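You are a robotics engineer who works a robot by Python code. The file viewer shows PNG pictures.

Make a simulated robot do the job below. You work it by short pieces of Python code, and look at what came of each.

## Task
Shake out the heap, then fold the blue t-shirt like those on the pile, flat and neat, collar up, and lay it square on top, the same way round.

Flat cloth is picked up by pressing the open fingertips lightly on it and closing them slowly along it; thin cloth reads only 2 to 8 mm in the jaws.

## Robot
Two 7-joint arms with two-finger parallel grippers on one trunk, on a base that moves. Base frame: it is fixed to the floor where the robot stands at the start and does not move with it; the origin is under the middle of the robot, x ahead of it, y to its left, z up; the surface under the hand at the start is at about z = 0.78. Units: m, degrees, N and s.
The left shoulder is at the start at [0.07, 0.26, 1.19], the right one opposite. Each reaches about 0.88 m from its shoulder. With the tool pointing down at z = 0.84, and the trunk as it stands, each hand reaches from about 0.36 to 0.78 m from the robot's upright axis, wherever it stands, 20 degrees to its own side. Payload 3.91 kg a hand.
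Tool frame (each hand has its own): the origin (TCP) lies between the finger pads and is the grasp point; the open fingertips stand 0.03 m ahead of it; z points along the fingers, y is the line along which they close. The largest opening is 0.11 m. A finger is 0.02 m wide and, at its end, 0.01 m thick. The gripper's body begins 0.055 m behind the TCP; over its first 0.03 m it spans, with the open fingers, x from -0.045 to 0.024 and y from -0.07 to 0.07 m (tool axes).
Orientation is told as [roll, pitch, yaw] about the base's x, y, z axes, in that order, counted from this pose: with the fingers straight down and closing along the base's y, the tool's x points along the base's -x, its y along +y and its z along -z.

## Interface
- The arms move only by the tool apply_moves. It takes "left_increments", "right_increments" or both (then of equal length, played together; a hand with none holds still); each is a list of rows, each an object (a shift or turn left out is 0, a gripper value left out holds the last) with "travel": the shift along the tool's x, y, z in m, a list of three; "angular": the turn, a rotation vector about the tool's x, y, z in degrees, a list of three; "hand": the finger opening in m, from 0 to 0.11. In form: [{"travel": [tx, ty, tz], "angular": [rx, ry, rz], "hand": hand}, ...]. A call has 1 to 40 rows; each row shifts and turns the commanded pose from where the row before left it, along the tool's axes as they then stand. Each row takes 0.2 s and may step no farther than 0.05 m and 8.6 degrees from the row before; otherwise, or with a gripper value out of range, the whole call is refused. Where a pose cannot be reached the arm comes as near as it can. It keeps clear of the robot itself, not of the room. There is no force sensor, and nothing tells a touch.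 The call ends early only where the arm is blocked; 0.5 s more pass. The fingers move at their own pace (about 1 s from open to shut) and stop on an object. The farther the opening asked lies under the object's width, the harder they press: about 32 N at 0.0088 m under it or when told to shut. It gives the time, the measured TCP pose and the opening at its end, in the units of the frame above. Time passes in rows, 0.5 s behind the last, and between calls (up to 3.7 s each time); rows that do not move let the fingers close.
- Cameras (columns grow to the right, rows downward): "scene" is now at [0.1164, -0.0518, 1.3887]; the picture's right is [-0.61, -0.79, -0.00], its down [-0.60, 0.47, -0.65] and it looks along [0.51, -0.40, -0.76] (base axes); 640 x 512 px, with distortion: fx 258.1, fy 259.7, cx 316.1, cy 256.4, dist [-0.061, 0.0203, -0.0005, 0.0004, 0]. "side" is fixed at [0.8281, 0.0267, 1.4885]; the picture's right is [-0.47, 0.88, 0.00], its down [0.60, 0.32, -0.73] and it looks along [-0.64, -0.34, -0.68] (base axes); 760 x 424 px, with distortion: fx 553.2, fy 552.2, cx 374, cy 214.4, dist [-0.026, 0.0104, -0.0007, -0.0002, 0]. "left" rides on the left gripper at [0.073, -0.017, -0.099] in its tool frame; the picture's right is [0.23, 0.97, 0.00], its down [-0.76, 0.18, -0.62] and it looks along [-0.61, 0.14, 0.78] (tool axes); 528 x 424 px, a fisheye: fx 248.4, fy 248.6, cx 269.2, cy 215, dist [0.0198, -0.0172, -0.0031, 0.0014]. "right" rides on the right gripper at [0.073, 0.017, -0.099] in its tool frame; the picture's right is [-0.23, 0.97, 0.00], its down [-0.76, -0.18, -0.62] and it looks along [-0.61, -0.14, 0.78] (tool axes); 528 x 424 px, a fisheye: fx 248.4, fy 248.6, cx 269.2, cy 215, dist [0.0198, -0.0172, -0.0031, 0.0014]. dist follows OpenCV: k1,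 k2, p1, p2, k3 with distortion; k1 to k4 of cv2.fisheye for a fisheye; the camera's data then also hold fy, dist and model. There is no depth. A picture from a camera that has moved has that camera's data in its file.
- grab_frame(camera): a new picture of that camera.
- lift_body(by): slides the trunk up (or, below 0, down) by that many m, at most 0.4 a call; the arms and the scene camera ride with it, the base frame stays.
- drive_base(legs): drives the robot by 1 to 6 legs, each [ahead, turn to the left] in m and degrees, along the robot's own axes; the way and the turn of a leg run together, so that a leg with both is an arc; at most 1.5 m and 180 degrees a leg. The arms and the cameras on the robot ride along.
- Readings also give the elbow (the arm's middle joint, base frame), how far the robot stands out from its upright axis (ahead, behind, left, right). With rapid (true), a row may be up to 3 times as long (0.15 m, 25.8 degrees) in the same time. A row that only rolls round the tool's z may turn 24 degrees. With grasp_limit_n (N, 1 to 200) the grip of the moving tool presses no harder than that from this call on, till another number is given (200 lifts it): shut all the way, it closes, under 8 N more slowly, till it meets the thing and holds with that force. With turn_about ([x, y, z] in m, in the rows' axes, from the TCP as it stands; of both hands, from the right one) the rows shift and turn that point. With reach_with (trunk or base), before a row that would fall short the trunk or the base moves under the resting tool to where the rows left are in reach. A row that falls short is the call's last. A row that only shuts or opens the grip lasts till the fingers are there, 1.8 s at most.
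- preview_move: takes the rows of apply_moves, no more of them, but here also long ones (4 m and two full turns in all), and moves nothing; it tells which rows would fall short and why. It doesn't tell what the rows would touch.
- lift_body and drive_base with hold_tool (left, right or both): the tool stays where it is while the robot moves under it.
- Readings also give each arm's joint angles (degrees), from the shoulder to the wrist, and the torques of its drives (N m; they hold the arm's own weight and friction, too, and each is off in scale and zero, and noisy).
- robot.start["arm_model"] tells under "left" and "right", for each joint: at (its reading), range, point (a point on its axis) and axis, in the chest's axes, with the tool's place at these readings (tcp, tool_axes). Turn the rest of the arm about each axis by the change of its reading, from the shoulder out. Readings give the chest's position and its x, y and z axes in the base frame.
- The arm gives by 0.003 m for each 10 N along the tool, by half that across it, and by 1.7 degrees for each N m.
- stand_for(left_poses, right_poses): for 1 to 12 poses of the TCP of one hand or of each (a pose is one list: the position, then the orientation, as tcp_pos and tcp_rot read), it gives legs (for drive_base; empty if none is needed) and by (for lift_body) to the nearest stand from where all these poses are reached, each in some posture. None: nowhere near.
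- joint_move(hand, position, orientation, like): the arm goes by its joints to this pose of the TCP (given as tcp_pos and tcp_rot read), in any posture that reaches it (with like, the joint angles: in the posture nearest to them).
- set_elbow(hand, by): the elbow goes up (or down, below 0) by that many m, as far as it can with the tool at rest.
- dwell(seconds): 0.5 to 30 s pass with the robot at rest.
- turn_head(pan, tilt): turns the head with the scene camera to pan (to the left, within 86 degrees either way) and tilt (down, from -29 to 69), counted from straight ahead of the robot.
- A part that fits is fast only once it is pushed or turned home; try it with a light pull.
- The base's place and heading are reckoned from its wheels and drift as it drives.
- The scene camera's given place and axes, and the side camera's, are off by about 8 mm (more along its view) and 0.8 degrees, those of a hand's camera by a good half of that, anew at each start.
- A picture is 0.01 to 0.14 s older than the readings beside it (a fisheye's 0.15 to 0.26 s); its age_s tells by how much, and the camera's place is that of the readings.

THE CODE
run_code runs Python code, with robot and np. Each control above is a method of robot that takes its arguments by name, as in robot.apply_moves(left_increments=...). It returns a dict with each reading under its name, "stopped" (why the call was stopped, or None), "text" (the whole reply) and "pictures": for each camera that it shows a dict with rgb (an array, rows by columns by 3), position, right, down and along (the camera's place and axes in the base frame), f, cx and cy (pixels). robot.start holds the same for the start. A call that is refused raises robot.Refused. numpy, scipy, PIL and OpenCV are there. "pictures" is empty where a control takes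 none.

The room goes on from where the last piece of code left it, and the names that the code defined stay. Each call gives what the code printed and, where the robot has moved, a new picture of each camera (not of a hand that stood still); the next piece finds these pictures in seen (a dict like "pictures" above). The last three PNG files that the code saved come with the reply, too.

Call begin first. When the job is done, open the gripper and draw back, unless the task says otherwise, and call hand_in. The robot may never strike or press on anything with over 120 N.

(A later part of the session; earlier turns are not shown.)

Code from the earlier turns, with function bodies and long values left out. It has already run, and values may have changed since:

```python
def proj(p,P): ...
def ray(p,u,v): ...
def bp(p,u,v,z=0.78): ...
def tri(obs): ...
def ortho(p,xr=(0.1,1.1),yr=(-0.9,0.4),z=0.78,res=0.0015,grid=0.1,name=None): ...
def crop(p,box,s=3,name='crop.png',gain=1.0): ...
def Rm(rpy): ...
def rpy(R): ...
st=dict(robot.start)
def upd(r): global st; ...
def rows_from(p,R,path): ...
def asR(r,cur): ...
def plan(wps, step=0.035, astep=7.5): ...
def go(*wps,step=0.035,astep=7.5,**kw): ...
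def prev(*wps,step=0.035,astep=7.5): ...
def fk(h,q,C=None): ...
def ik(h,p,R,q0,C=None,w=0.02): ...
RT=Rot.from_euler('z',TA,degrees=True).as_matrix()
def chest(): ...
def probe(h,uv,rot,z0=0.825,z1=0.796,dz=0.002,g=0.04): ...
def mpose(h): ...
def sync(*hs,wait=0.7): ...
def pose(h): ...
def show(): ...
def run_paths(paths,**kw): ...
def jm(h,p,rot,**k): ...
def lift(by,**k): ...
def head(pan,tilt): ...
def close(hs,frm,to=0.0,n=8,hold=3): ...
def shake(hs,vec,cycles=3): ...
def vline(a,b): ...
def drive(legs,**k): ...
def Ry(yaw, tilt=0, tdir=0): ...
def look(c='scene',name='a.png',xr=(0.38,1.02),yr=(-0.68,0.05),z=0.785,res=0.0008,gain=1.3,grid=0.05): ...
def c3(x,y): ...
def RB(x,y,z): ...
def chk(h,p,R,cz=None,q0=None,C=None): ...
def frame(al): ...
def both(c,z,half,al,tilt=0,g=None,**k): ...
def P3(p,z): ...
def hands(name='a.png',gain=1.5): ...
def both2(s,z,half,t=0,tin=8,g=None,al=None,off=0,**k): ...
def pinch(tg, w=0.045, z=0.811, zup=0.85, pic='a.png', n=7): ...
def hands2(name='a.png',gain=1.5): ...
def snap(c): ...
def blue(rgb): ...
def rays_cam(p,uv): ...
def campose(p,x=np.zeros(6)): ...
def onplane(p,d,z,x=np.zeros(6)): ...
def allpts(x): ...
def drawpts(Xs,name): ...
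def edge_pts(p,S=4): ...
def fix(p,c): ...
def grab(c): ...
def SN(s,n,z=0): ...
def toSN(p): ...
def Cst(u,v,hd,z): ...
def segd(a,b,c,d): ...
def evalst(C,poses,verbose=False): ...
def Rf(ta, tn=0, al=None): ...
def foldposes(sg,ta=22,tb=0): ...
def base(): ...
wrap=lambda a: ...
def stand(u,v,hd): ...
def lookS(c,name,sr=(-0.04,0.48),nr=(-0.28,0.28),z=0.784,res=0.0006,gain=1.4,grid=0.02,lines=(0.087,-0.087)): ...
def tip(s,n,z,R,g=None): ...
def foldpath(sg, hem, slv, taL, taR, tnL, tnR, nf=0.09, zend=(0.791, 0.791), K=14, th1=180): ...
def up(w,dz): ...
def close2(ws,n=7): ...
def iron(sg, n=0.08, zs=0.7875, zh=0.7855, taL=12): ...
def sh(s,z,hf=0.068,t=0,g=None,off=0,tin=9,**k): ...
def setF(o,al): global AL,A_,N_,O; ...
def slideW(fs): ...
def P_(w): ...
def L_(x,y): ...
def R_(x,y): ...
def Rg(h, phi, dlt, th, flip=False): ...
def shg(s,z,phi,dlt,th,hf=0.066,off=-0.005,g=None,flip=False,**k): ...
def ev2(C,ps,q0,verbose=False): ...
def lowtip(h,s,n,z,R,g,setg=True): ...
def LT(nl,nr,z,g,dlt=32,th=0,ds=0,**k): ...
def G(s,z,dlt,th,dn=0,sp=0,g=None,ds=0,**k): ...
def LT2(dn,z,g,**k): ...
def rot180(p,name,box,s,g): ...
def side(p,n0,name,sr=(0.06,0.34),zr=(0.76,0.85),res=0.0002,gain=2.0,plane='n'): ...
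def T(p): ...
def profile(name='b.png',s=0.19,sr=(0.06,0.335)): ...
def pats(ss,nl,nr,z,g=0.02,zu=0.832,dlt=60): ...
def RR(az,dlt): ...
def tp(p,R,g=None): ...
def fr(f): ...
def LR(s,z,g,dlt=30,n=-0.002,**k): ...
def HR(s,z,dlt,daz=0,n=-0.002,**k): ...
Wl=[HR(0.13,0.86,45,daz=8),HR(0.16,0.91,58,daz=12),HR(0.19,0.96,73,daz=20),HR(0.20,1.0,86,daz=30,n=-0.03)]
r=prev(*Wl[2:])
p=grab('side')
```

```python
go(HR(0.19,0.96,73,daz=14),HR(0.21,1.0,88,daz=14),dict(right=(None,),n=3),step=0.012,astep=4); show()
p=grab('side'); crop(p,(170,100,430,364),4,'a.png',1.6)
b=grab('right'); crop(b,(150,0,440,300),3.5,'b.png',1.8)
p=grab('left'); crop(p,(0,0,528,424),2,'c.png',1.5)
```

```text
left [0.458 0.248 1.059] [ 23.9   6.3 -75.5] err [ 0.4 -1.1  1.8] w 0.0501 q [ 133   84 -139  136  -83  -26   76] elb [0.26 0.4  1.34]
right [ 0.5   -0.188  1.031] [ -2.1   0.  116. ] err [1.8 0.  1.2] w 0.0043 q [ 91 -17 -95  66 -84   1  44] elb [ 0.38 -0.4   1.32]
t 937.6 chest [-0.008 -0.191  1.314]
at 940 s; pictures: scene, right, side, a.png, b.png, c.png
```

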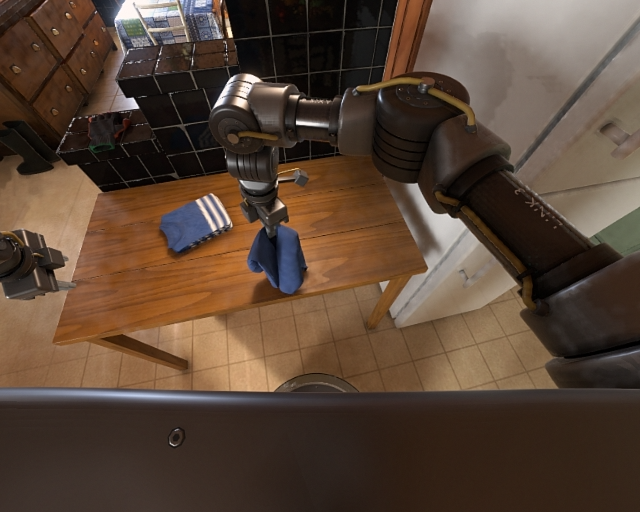

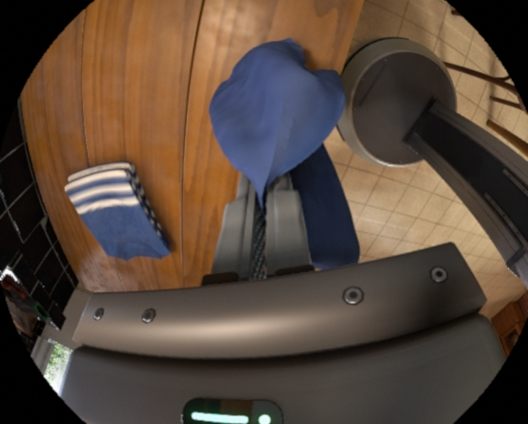

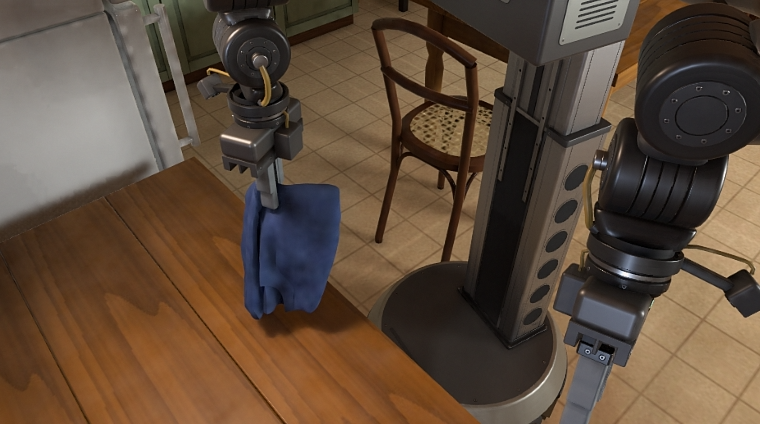

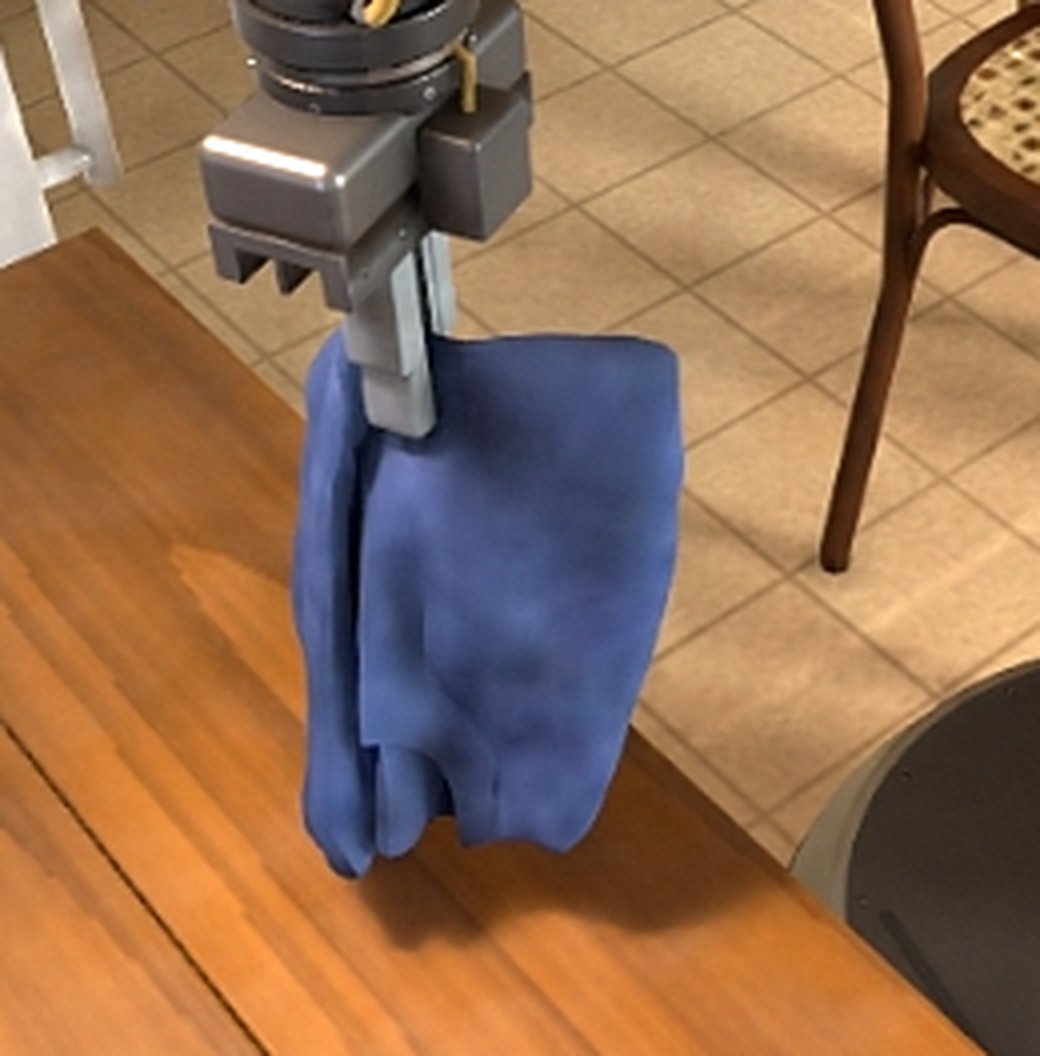

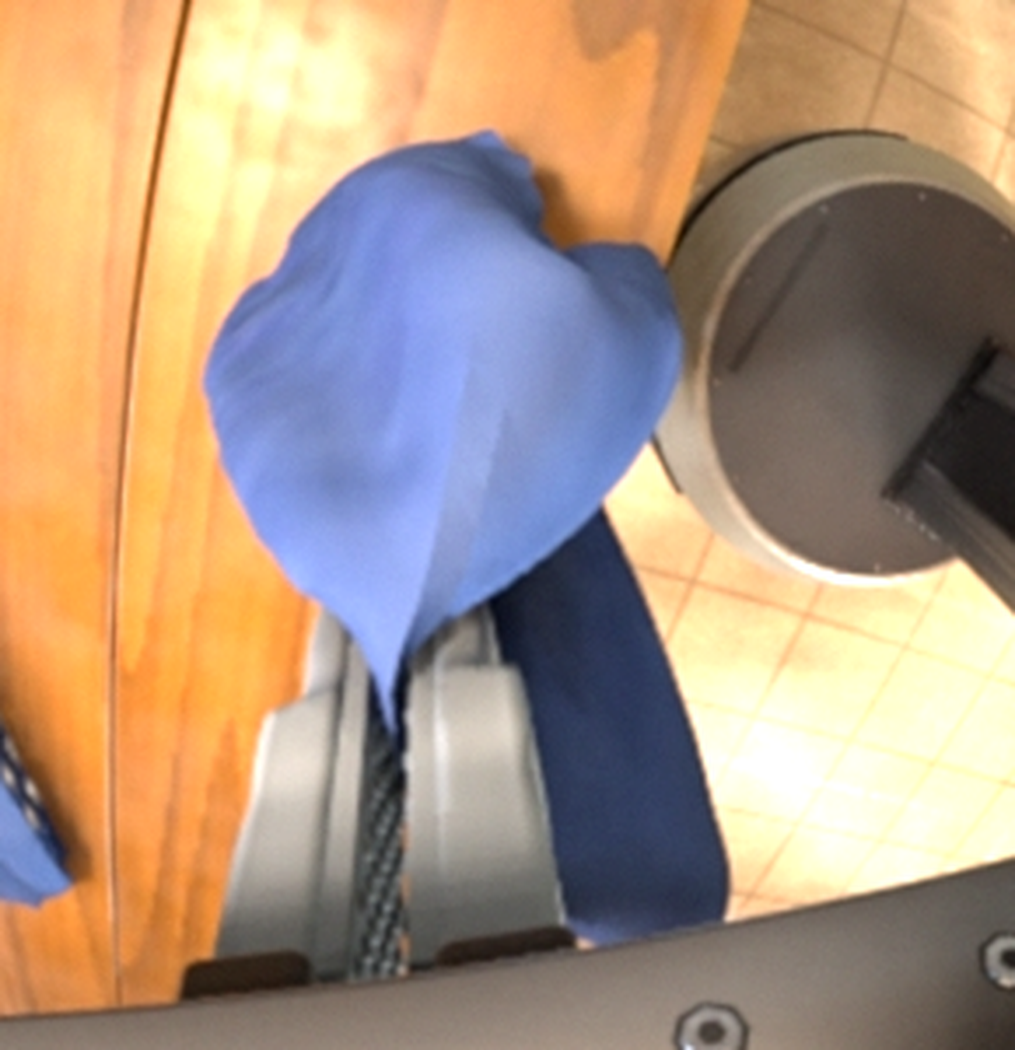

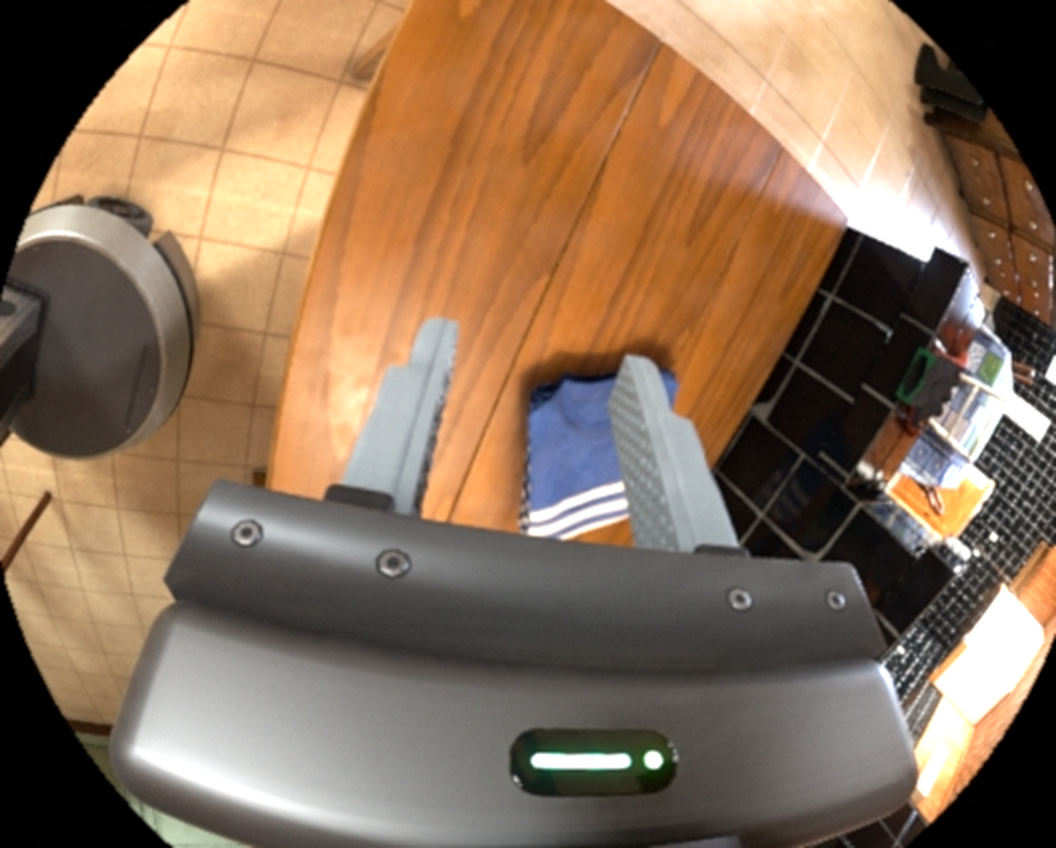

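```python
def H9(v,z,dlt,az=90,u=0.54,**k): return dict(right=tp([u,v,z],RR(az,dlt)),**k)
r=drive([[0,12]],hold_tool='right'); show(); print(base())
W0=[H9(-0.12,1.0,88,60),H9(-0.04,1.0,88,90)]
Wd=[H9(-0.045,0.972,85),H9(-0.08,0.945,74),H9(-0.125,0.915,62),H9(-0.175,0.875,48),H9(-0.215,0.83,37),H9(-0.225,0.80,32)]
r=prev(*W0,*Wd)
if 'short' not in r['text']:
    go(*W0,dict(right=(None,),n=3),step=0.02,astep=5); show()
p=grab('side'); crop(p,(200,140,500,424),3.6,'a.png',1.6)
p=grab('scene'); crop(p,(190,150,350,310),6,'b.png',1.6)
```

```text
left [0.356 0.335 1.058] [ 23.9   6.2 -63.3] err [0. 0. 0.] w 0.0501 q [ 133   84 -139  136  -83  -26   76] elb [0.13 0.44 1.34]
right [ 0.5   -0.188  1.031] [ -1.9  -0.2 115.8] err [0. 0. 0.] w 0.0043 q [ 91   0 -95  85 -84   0  59] elb [ 0.44 -0.42  1.32]
t 944.6 chest [-0.006 -0.191  1.313]
(np.float64(-0.012239132128524625), np.float64(-0.18799131268423155), -0.3999999999999986)
right hand would fall short: row 8, 9 (row 8: joint 2 at its end (1 is at the shoulder); short by 0.013 m and 5.0 degrees; another posture of the arm reaches the last pose; with reach_with the robot looks for a place from which the rows are in reach)
at 946 s; pictures: scene, left, side, a.png, b.png
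```

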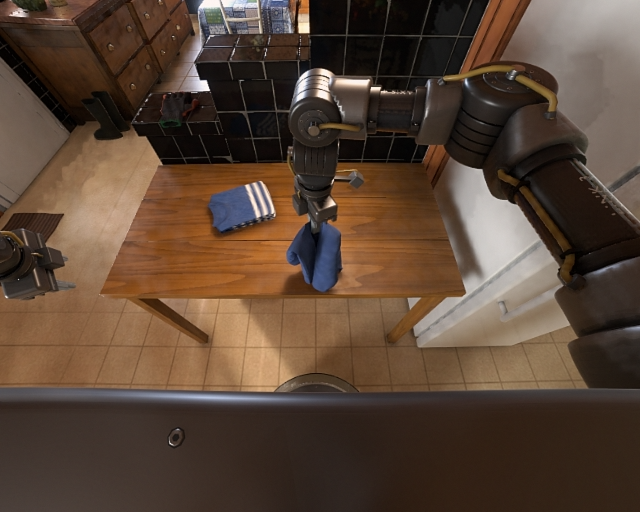

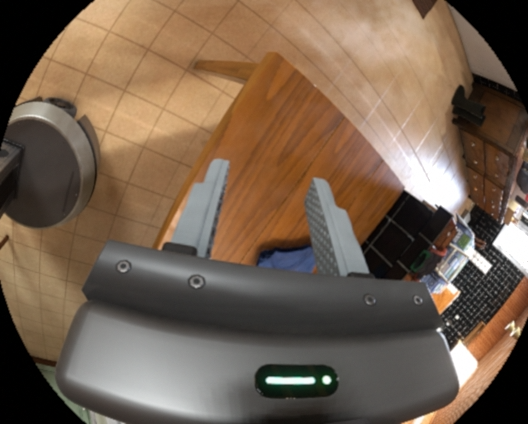

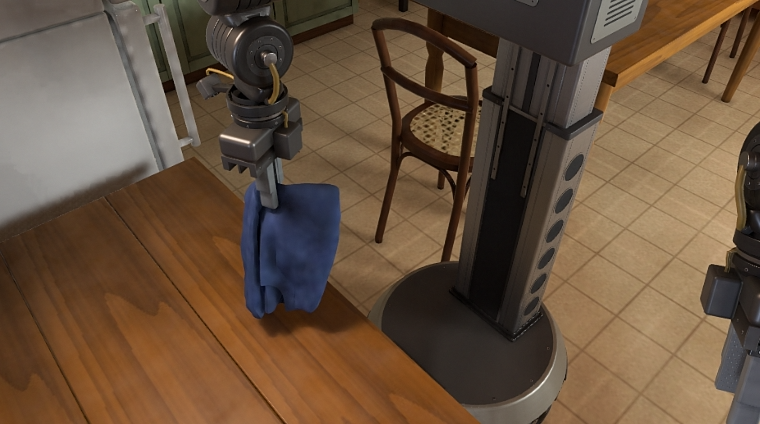

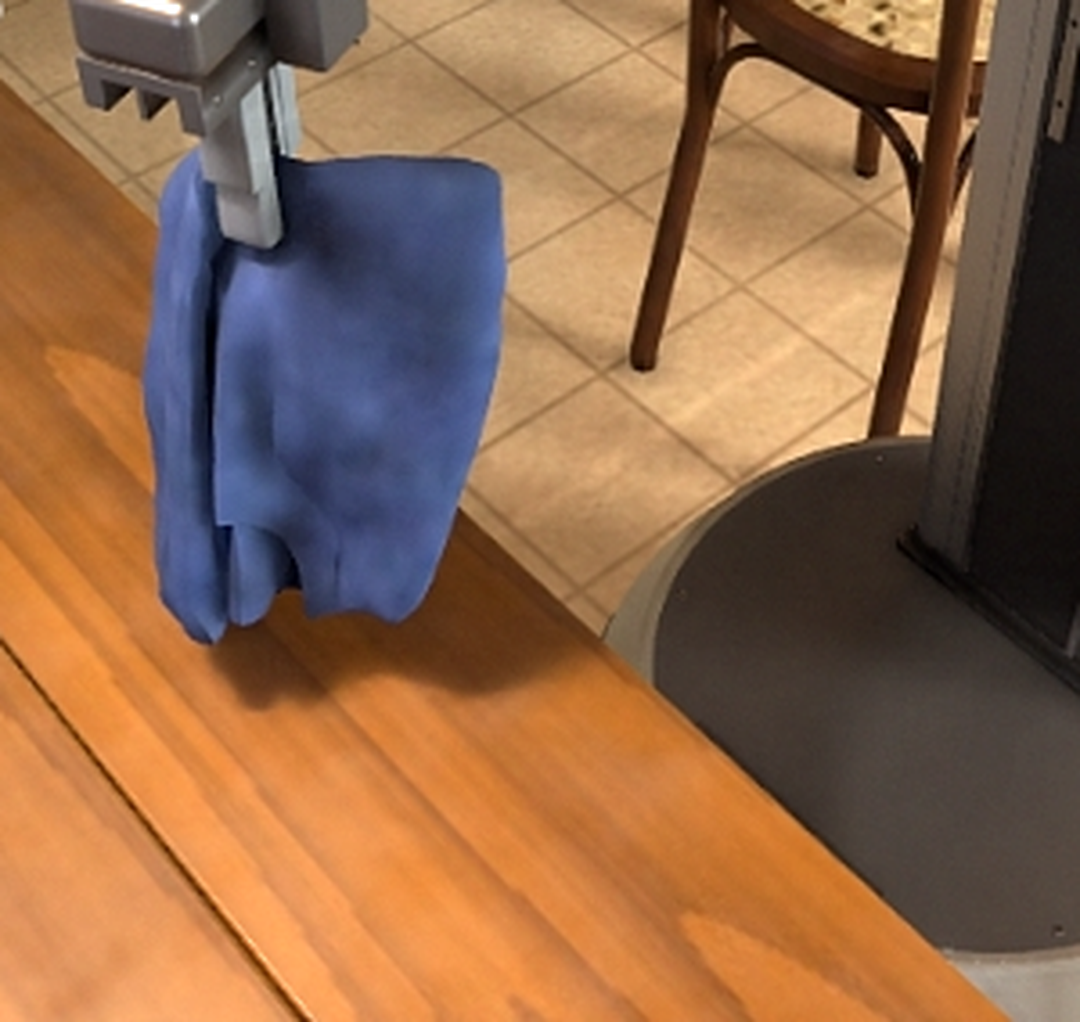

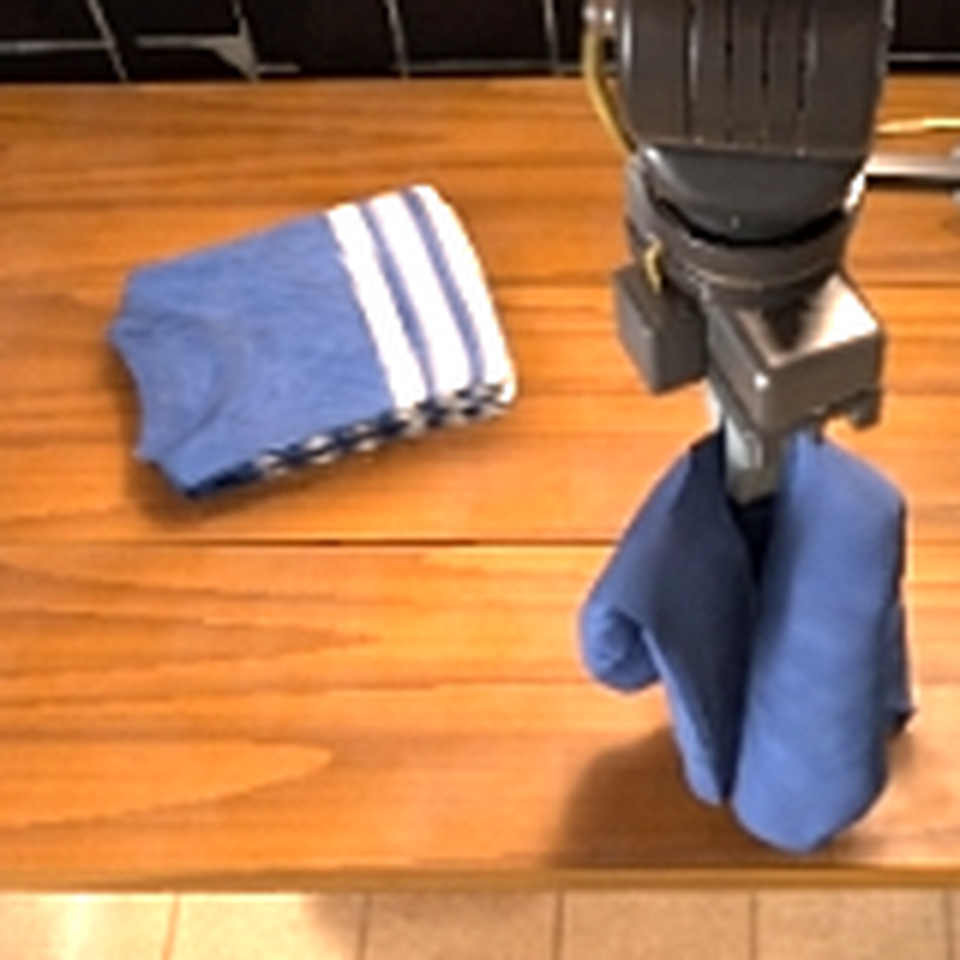

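```python
go(dict(right=tp([0.47,-0.25,1.04],RR(55,89))),step=0.02,astep=5)
lift(-0.06,hold_tool='right'); sync()
drive([[0,30],[0.11,0]]); drive([[0,-17]]); show(); print(base())
def H9(v,z,dlt,az=90,u=0.52,**k): return dict(right=tp([u,v,z],RR(az,dlt)),**k)
W0=[H9(0.0,1.03,89,80),H9(0.06,1.0,89,90)]
Wd=[H9(0.055,0.975,87),H9(0.02,0.958,80),H9(-0.03,0.94,70),H9(-0.085,0.915,60),H9(-0.135,0.875,48),H9(-0.17,0.83,37),H9(-0.18,0.80,32)]
r=prev(*W0,*Wd)
if 'short' not in r['text']:
    go(*W0,dict(right=(None,),n=3),step=0.02,astep=5); show()
p=grab('side'); crop(p,(300,140,640,424),3.4,'a.png',1.6)
p=grab('scene'); crop(p,(230,150,390,310),6,'b.png',1.6)
```

```text
left [0.323 0.454 0.998] [ 23.8   6.4 -50.4] err [0. 0. 0.] w 0.0501 q [ 131   84 -139  135  -82  -27   76] elb [0.08 0.51 1.28]
right [ 0.561 -0.091  1.068] [ -1.1   0.1 158. ] err [0. 0. 0.] w 0.0043 q [ 111    8 -105  105  -72   16   41] elb [ 0.56 -0.33  1.39]
t 959.2 chest [ 0.085 -0.139  1.261]
(np.float64(0.08661009559398983), np.float64(-0.14398687905916965), 12.3)
every row is in reach
left [0.321 0.454 0.998] [ 23.8   6.3 -50.4] err [-1.7  0.  -0.9] w 0.0501 q [ 131   84 -138  136  -82  -27   76] elb [0.08 0.51 1.28]
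right [0.52  0.062 1.029] [  -1.1   -0.3 -179.9] err [ 0.3  2.8 -0.8] w 0.0043 q [ 109  -16 -111   81  -65   22   21] elb [ 0.51 -0.18  1.37]
t 962.7 chest [ 0.086 -0.139  1.26 ]
at 965 s; pictures: scene, right, left, side, a.png, b.png
```

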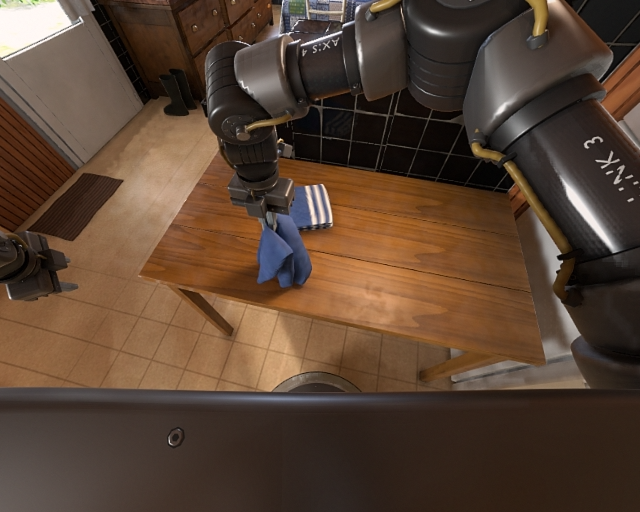

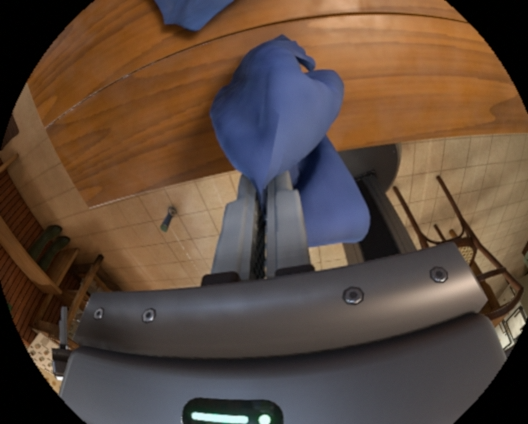

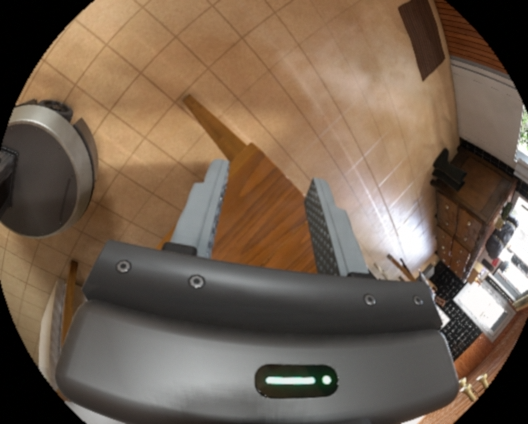

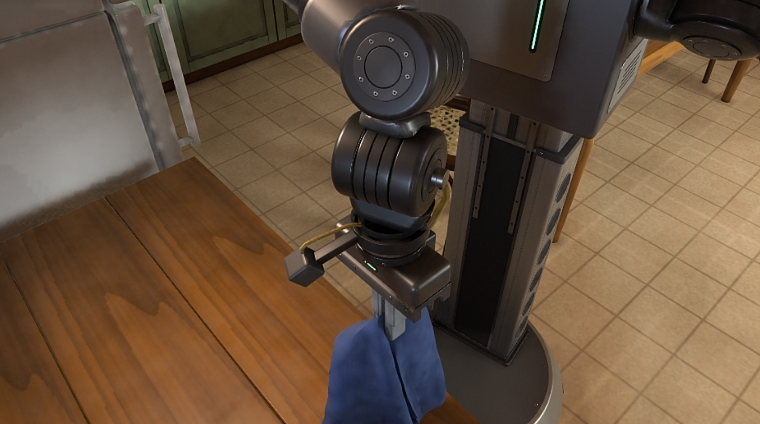

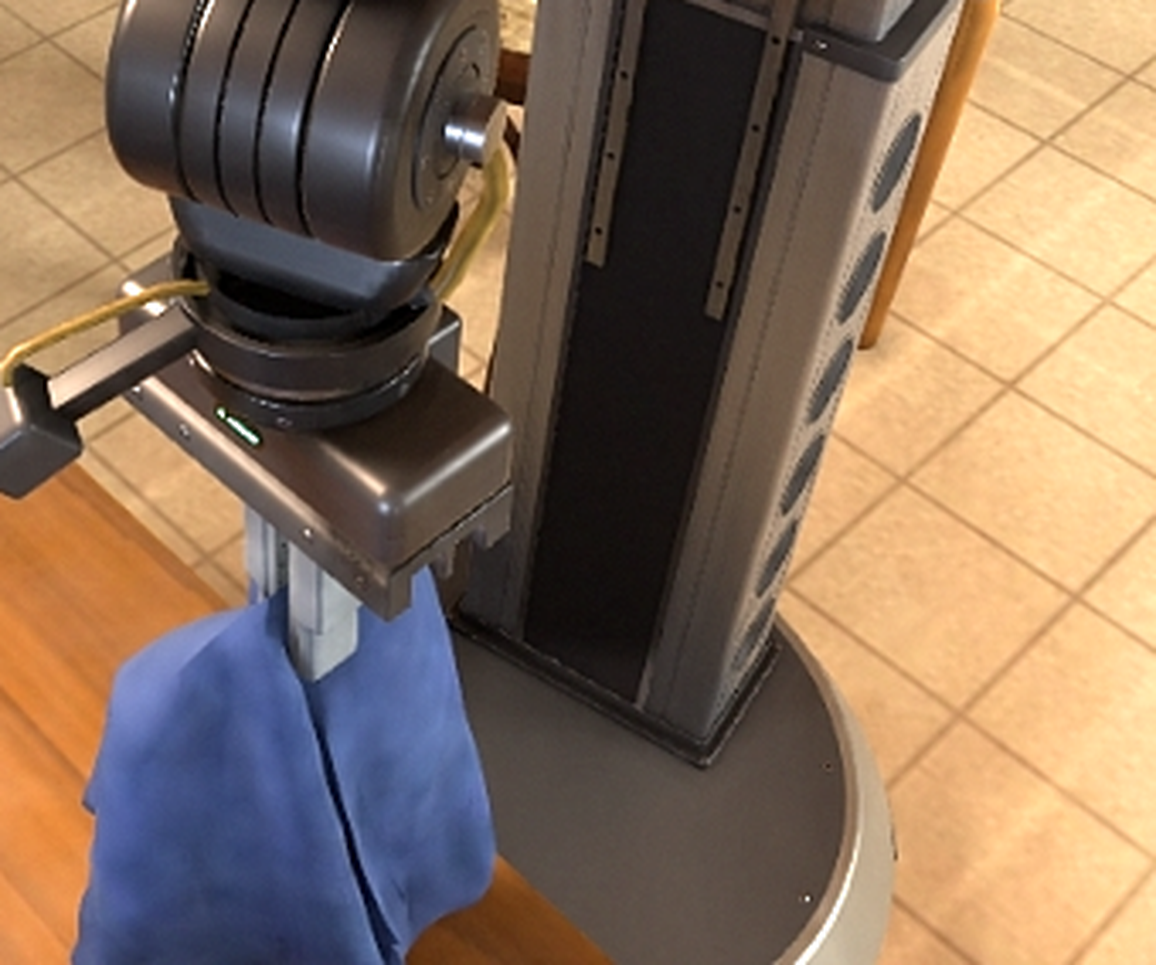

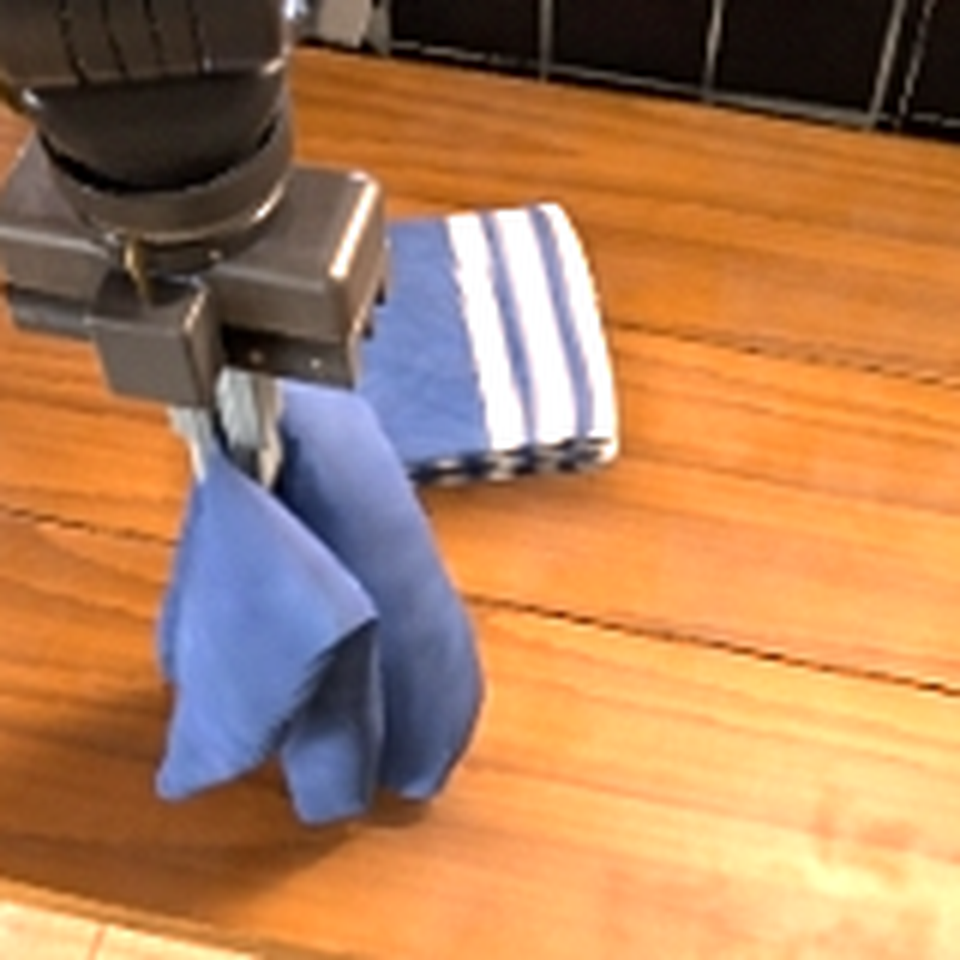

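```python
go(*Wd[:4],step=0.012,astep=4); show()
p=grab('scene'); crop(p,(230,170,410,330),6,'a.png',1.6)
go(*Wd[4:],dict(right=(None,),n=2),step=0.012,astep=4); show()
p=grab('side'); crop(p,(240,200,560,424),3.6,'b.png',1.6)
p=grab('scene'); crop(p,(230,170,410,330),6,'c.png',1.6)
```

```text
left [0.322 0.454 0.998] [ 23.8   6.3 -50.4] err [-1.6 -0.4 -0.7] w 0.0501 q [ 131   84 -139  135  -82  -28   75] elb [0.08 0.51 1.28]
right [ 0.52 -0.1   0.94] [-29.9  -0.1 179.9] err [ 0.4  0.2 -1. ] w 0.0043 q [  91   27 -114  121  -39  -17    8] elb [ 0.58 -0.44  1.26]
t 968.7 chest [ 0.085 -0.139  1.263]
left [0.321 0.454 0.998] [ 23.8   6.3 -50.4] err [-1.8 -0.4 -0.6] w 0.0501 q [ 131   84 -138  136  -82  -27   76] elb [0.07 0.51 1.28]
right [ 0.52  -0.203  0.817] [ -58.2   -0.2 -179.9] err [-0.1  2.8  1.3] w 0.0043 q [  60   51 -116  107    2    5  -41] elb [ 0.48 -0.6   1.12]
t 972.1 chest [ 0.085 -0.138  1.26 ]
at 972 s; pictures: scene, right, side, a.png, b.png, c.png
```

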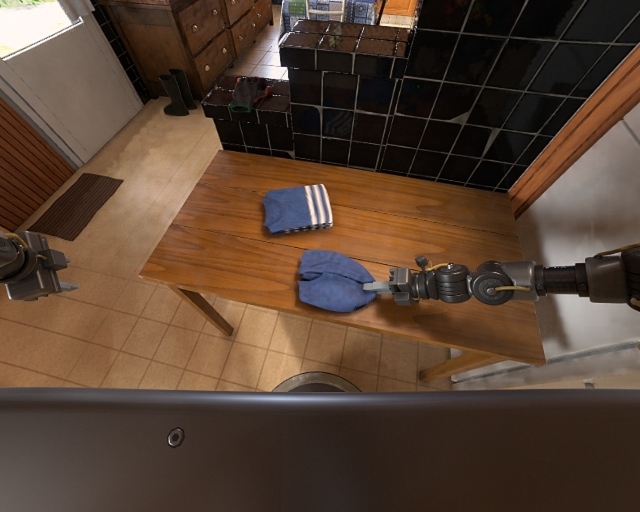

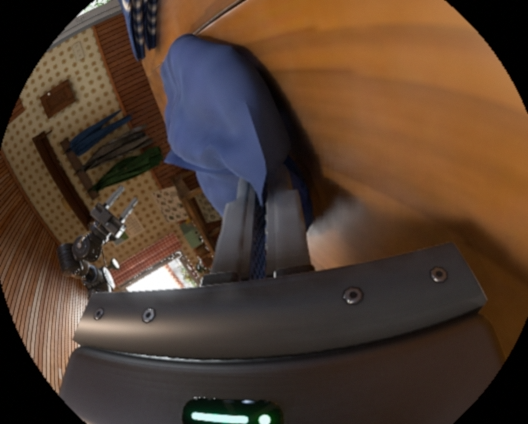

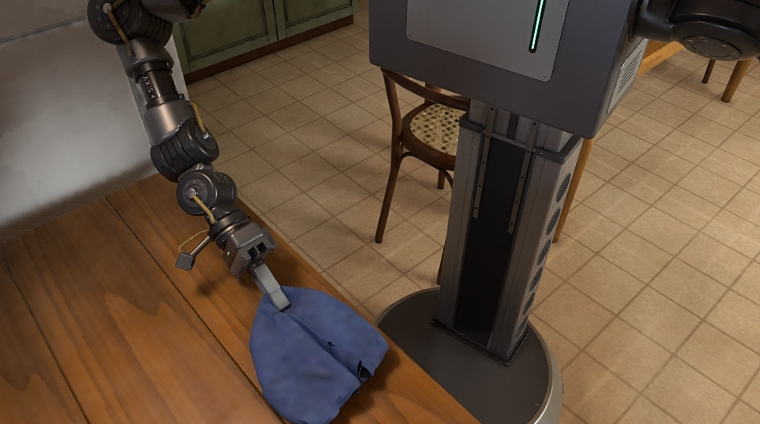

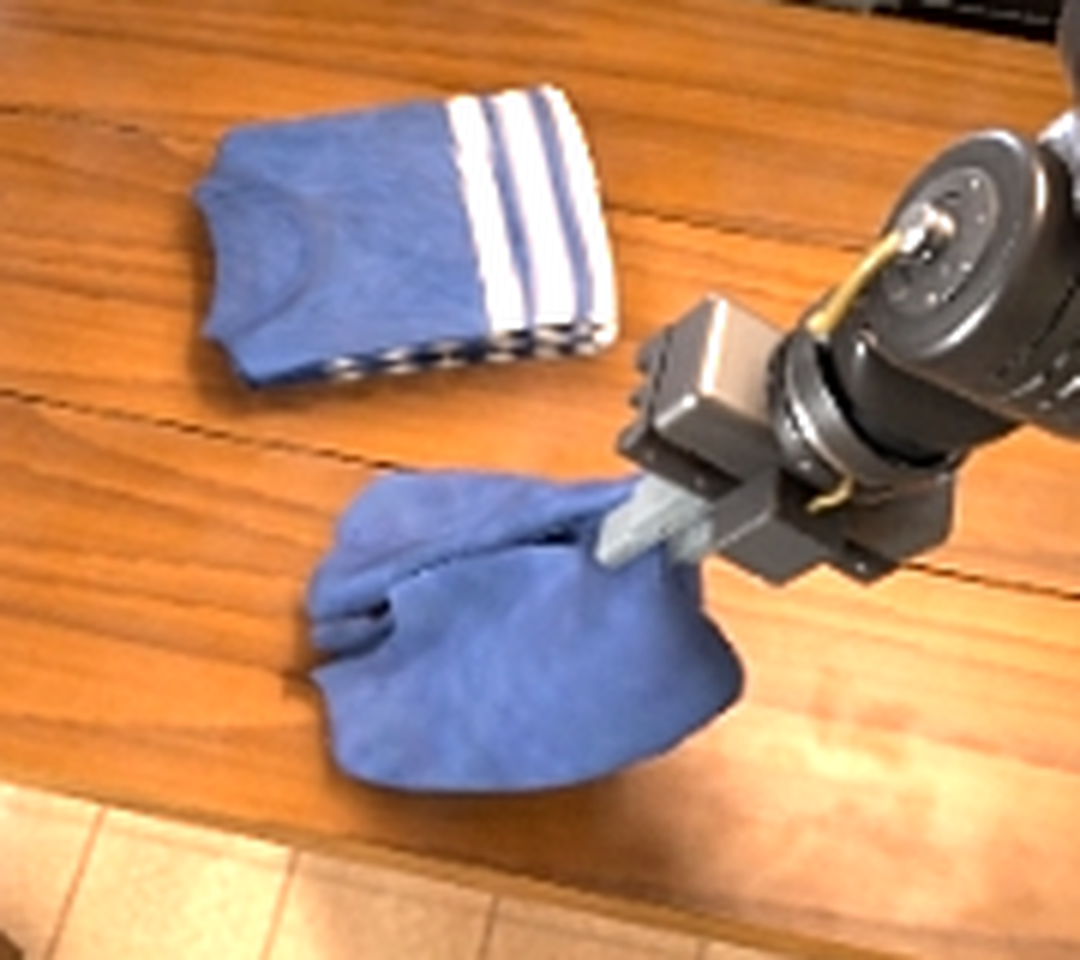

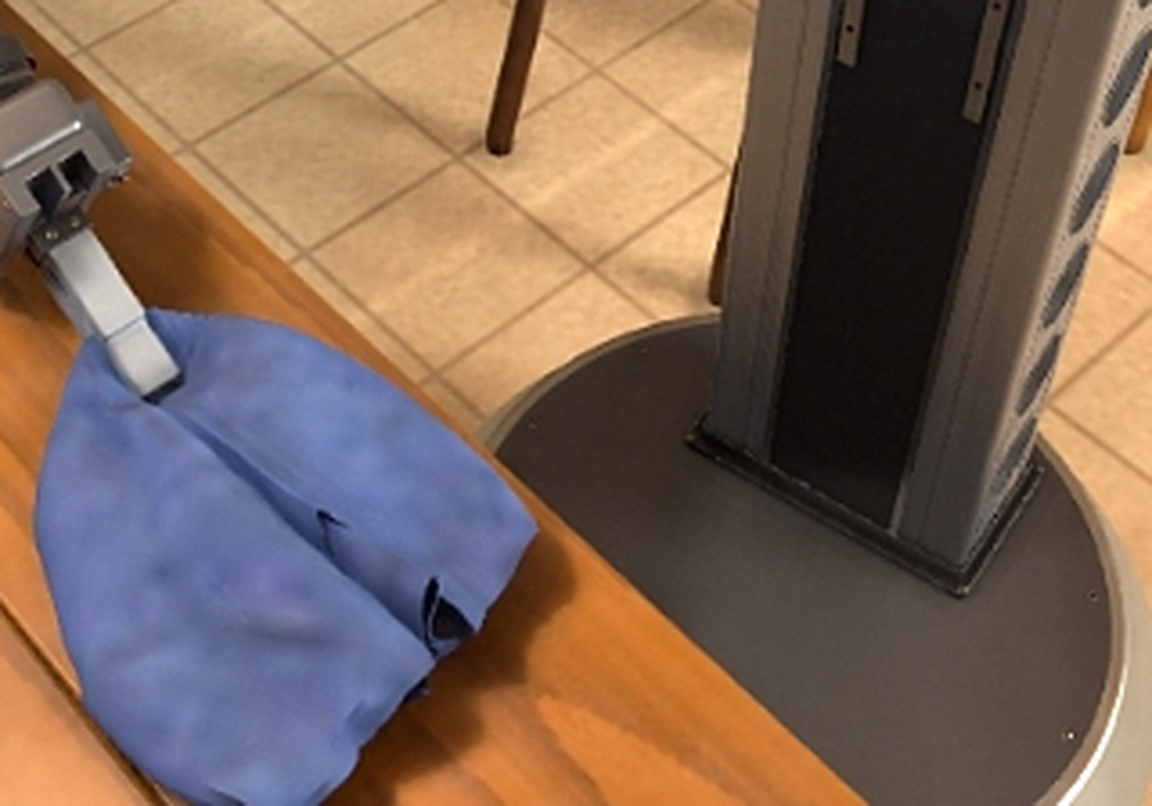

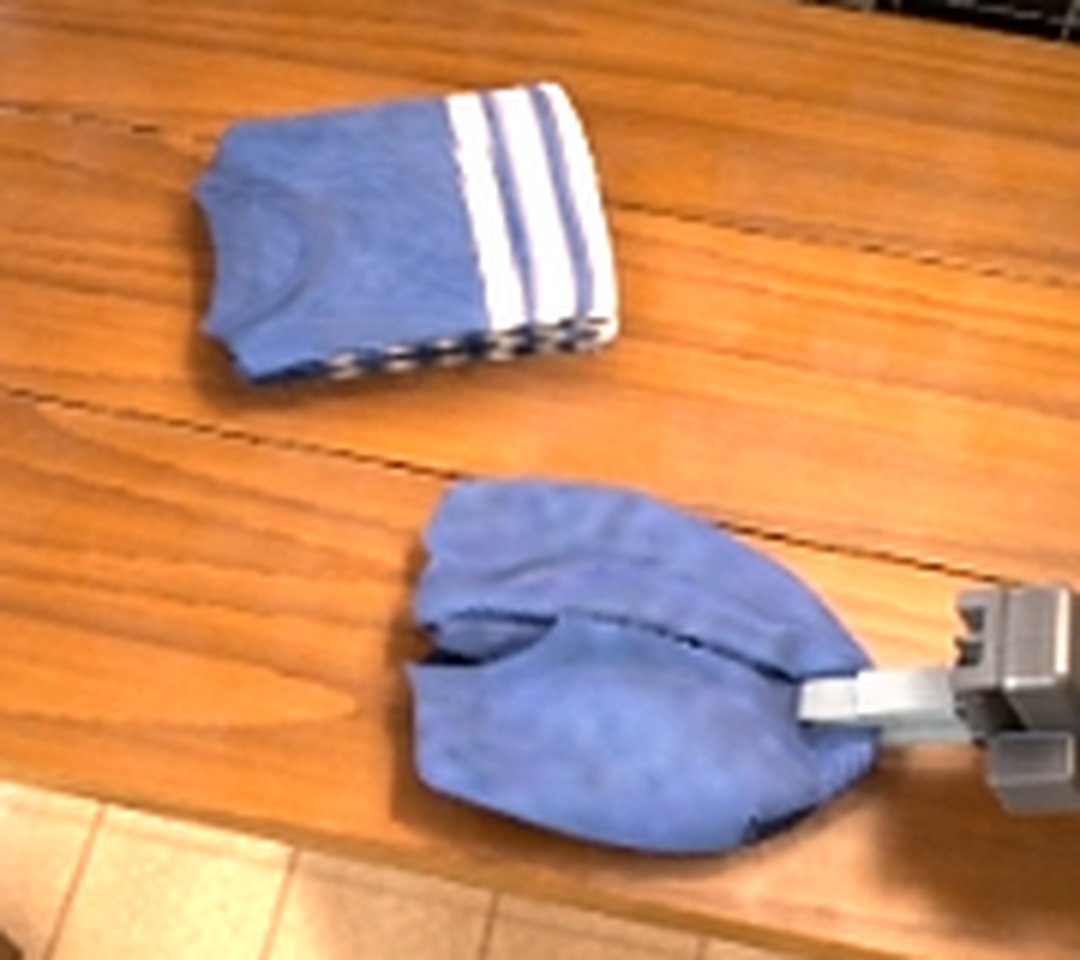

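```python
go(H9(-0.17,0.83,37),H9(-0.145,0.88,48),H9(-0.11,0.93,62),H9(-0.08,0.98,78),H9(-0.06,1.04,89),step=0.015,astep=5); show()
W=[H9(-0.06,1.06,89,50,u=0.53),H9(-0.05,1.06,89,12,u=0.53)]
r=prev(*W)
if 'short' not in r['text']: go(*W,dict(right=(None,),n=3),step=0.02,astep=5); show()
p=grab('side'); crop(p,(240,140,560,424),3.6,'b.png',1.6)
p=grab('scene'); crop(p,(230,150,410,330),6,'c.png',1.6)
```

```text
left [0.321 0.454 0.998] [ 23.8   6.4 -50.4] err [-1.9  0.  -0.4] w 0.0501 q [ 131   84 -138  136  -82  -27   76] elb [0.07 0.51 1.28]
right [ 0.519 -0.062  1.071] [ -1.2   0.1 179.9] err [-0.8 -1.   0.5] w 0.0043 q [ 115    3 -108  109  -65   18   29] elb [ 0.55 -0.29  1.41]
t 977.5 chest [ 0.085 -0.138  1.259]
every row is in reach
left [0.321 0.454 0.998] [ 23.8   6.4 -50.4] err [-2.2  0.1 -0.4] w 0.0501 q [ 131   84 -138  136  -82  -27   76] elb [0.08 0.51 1.28]
right [ 0.531 -0.05   1.09 ] [ -1.1   0.1 101.9] err [ 1.7 -0.1  0.4] w 0.0043 q [ 115    1 -105  104  -71   20  103] elb [ 0.54 -0.28  1.41]
t 982.1 chest [ 0.085 -0.138  1.26 ]
at 984 s; pictures: scene, right, side, b.png, c.png
```

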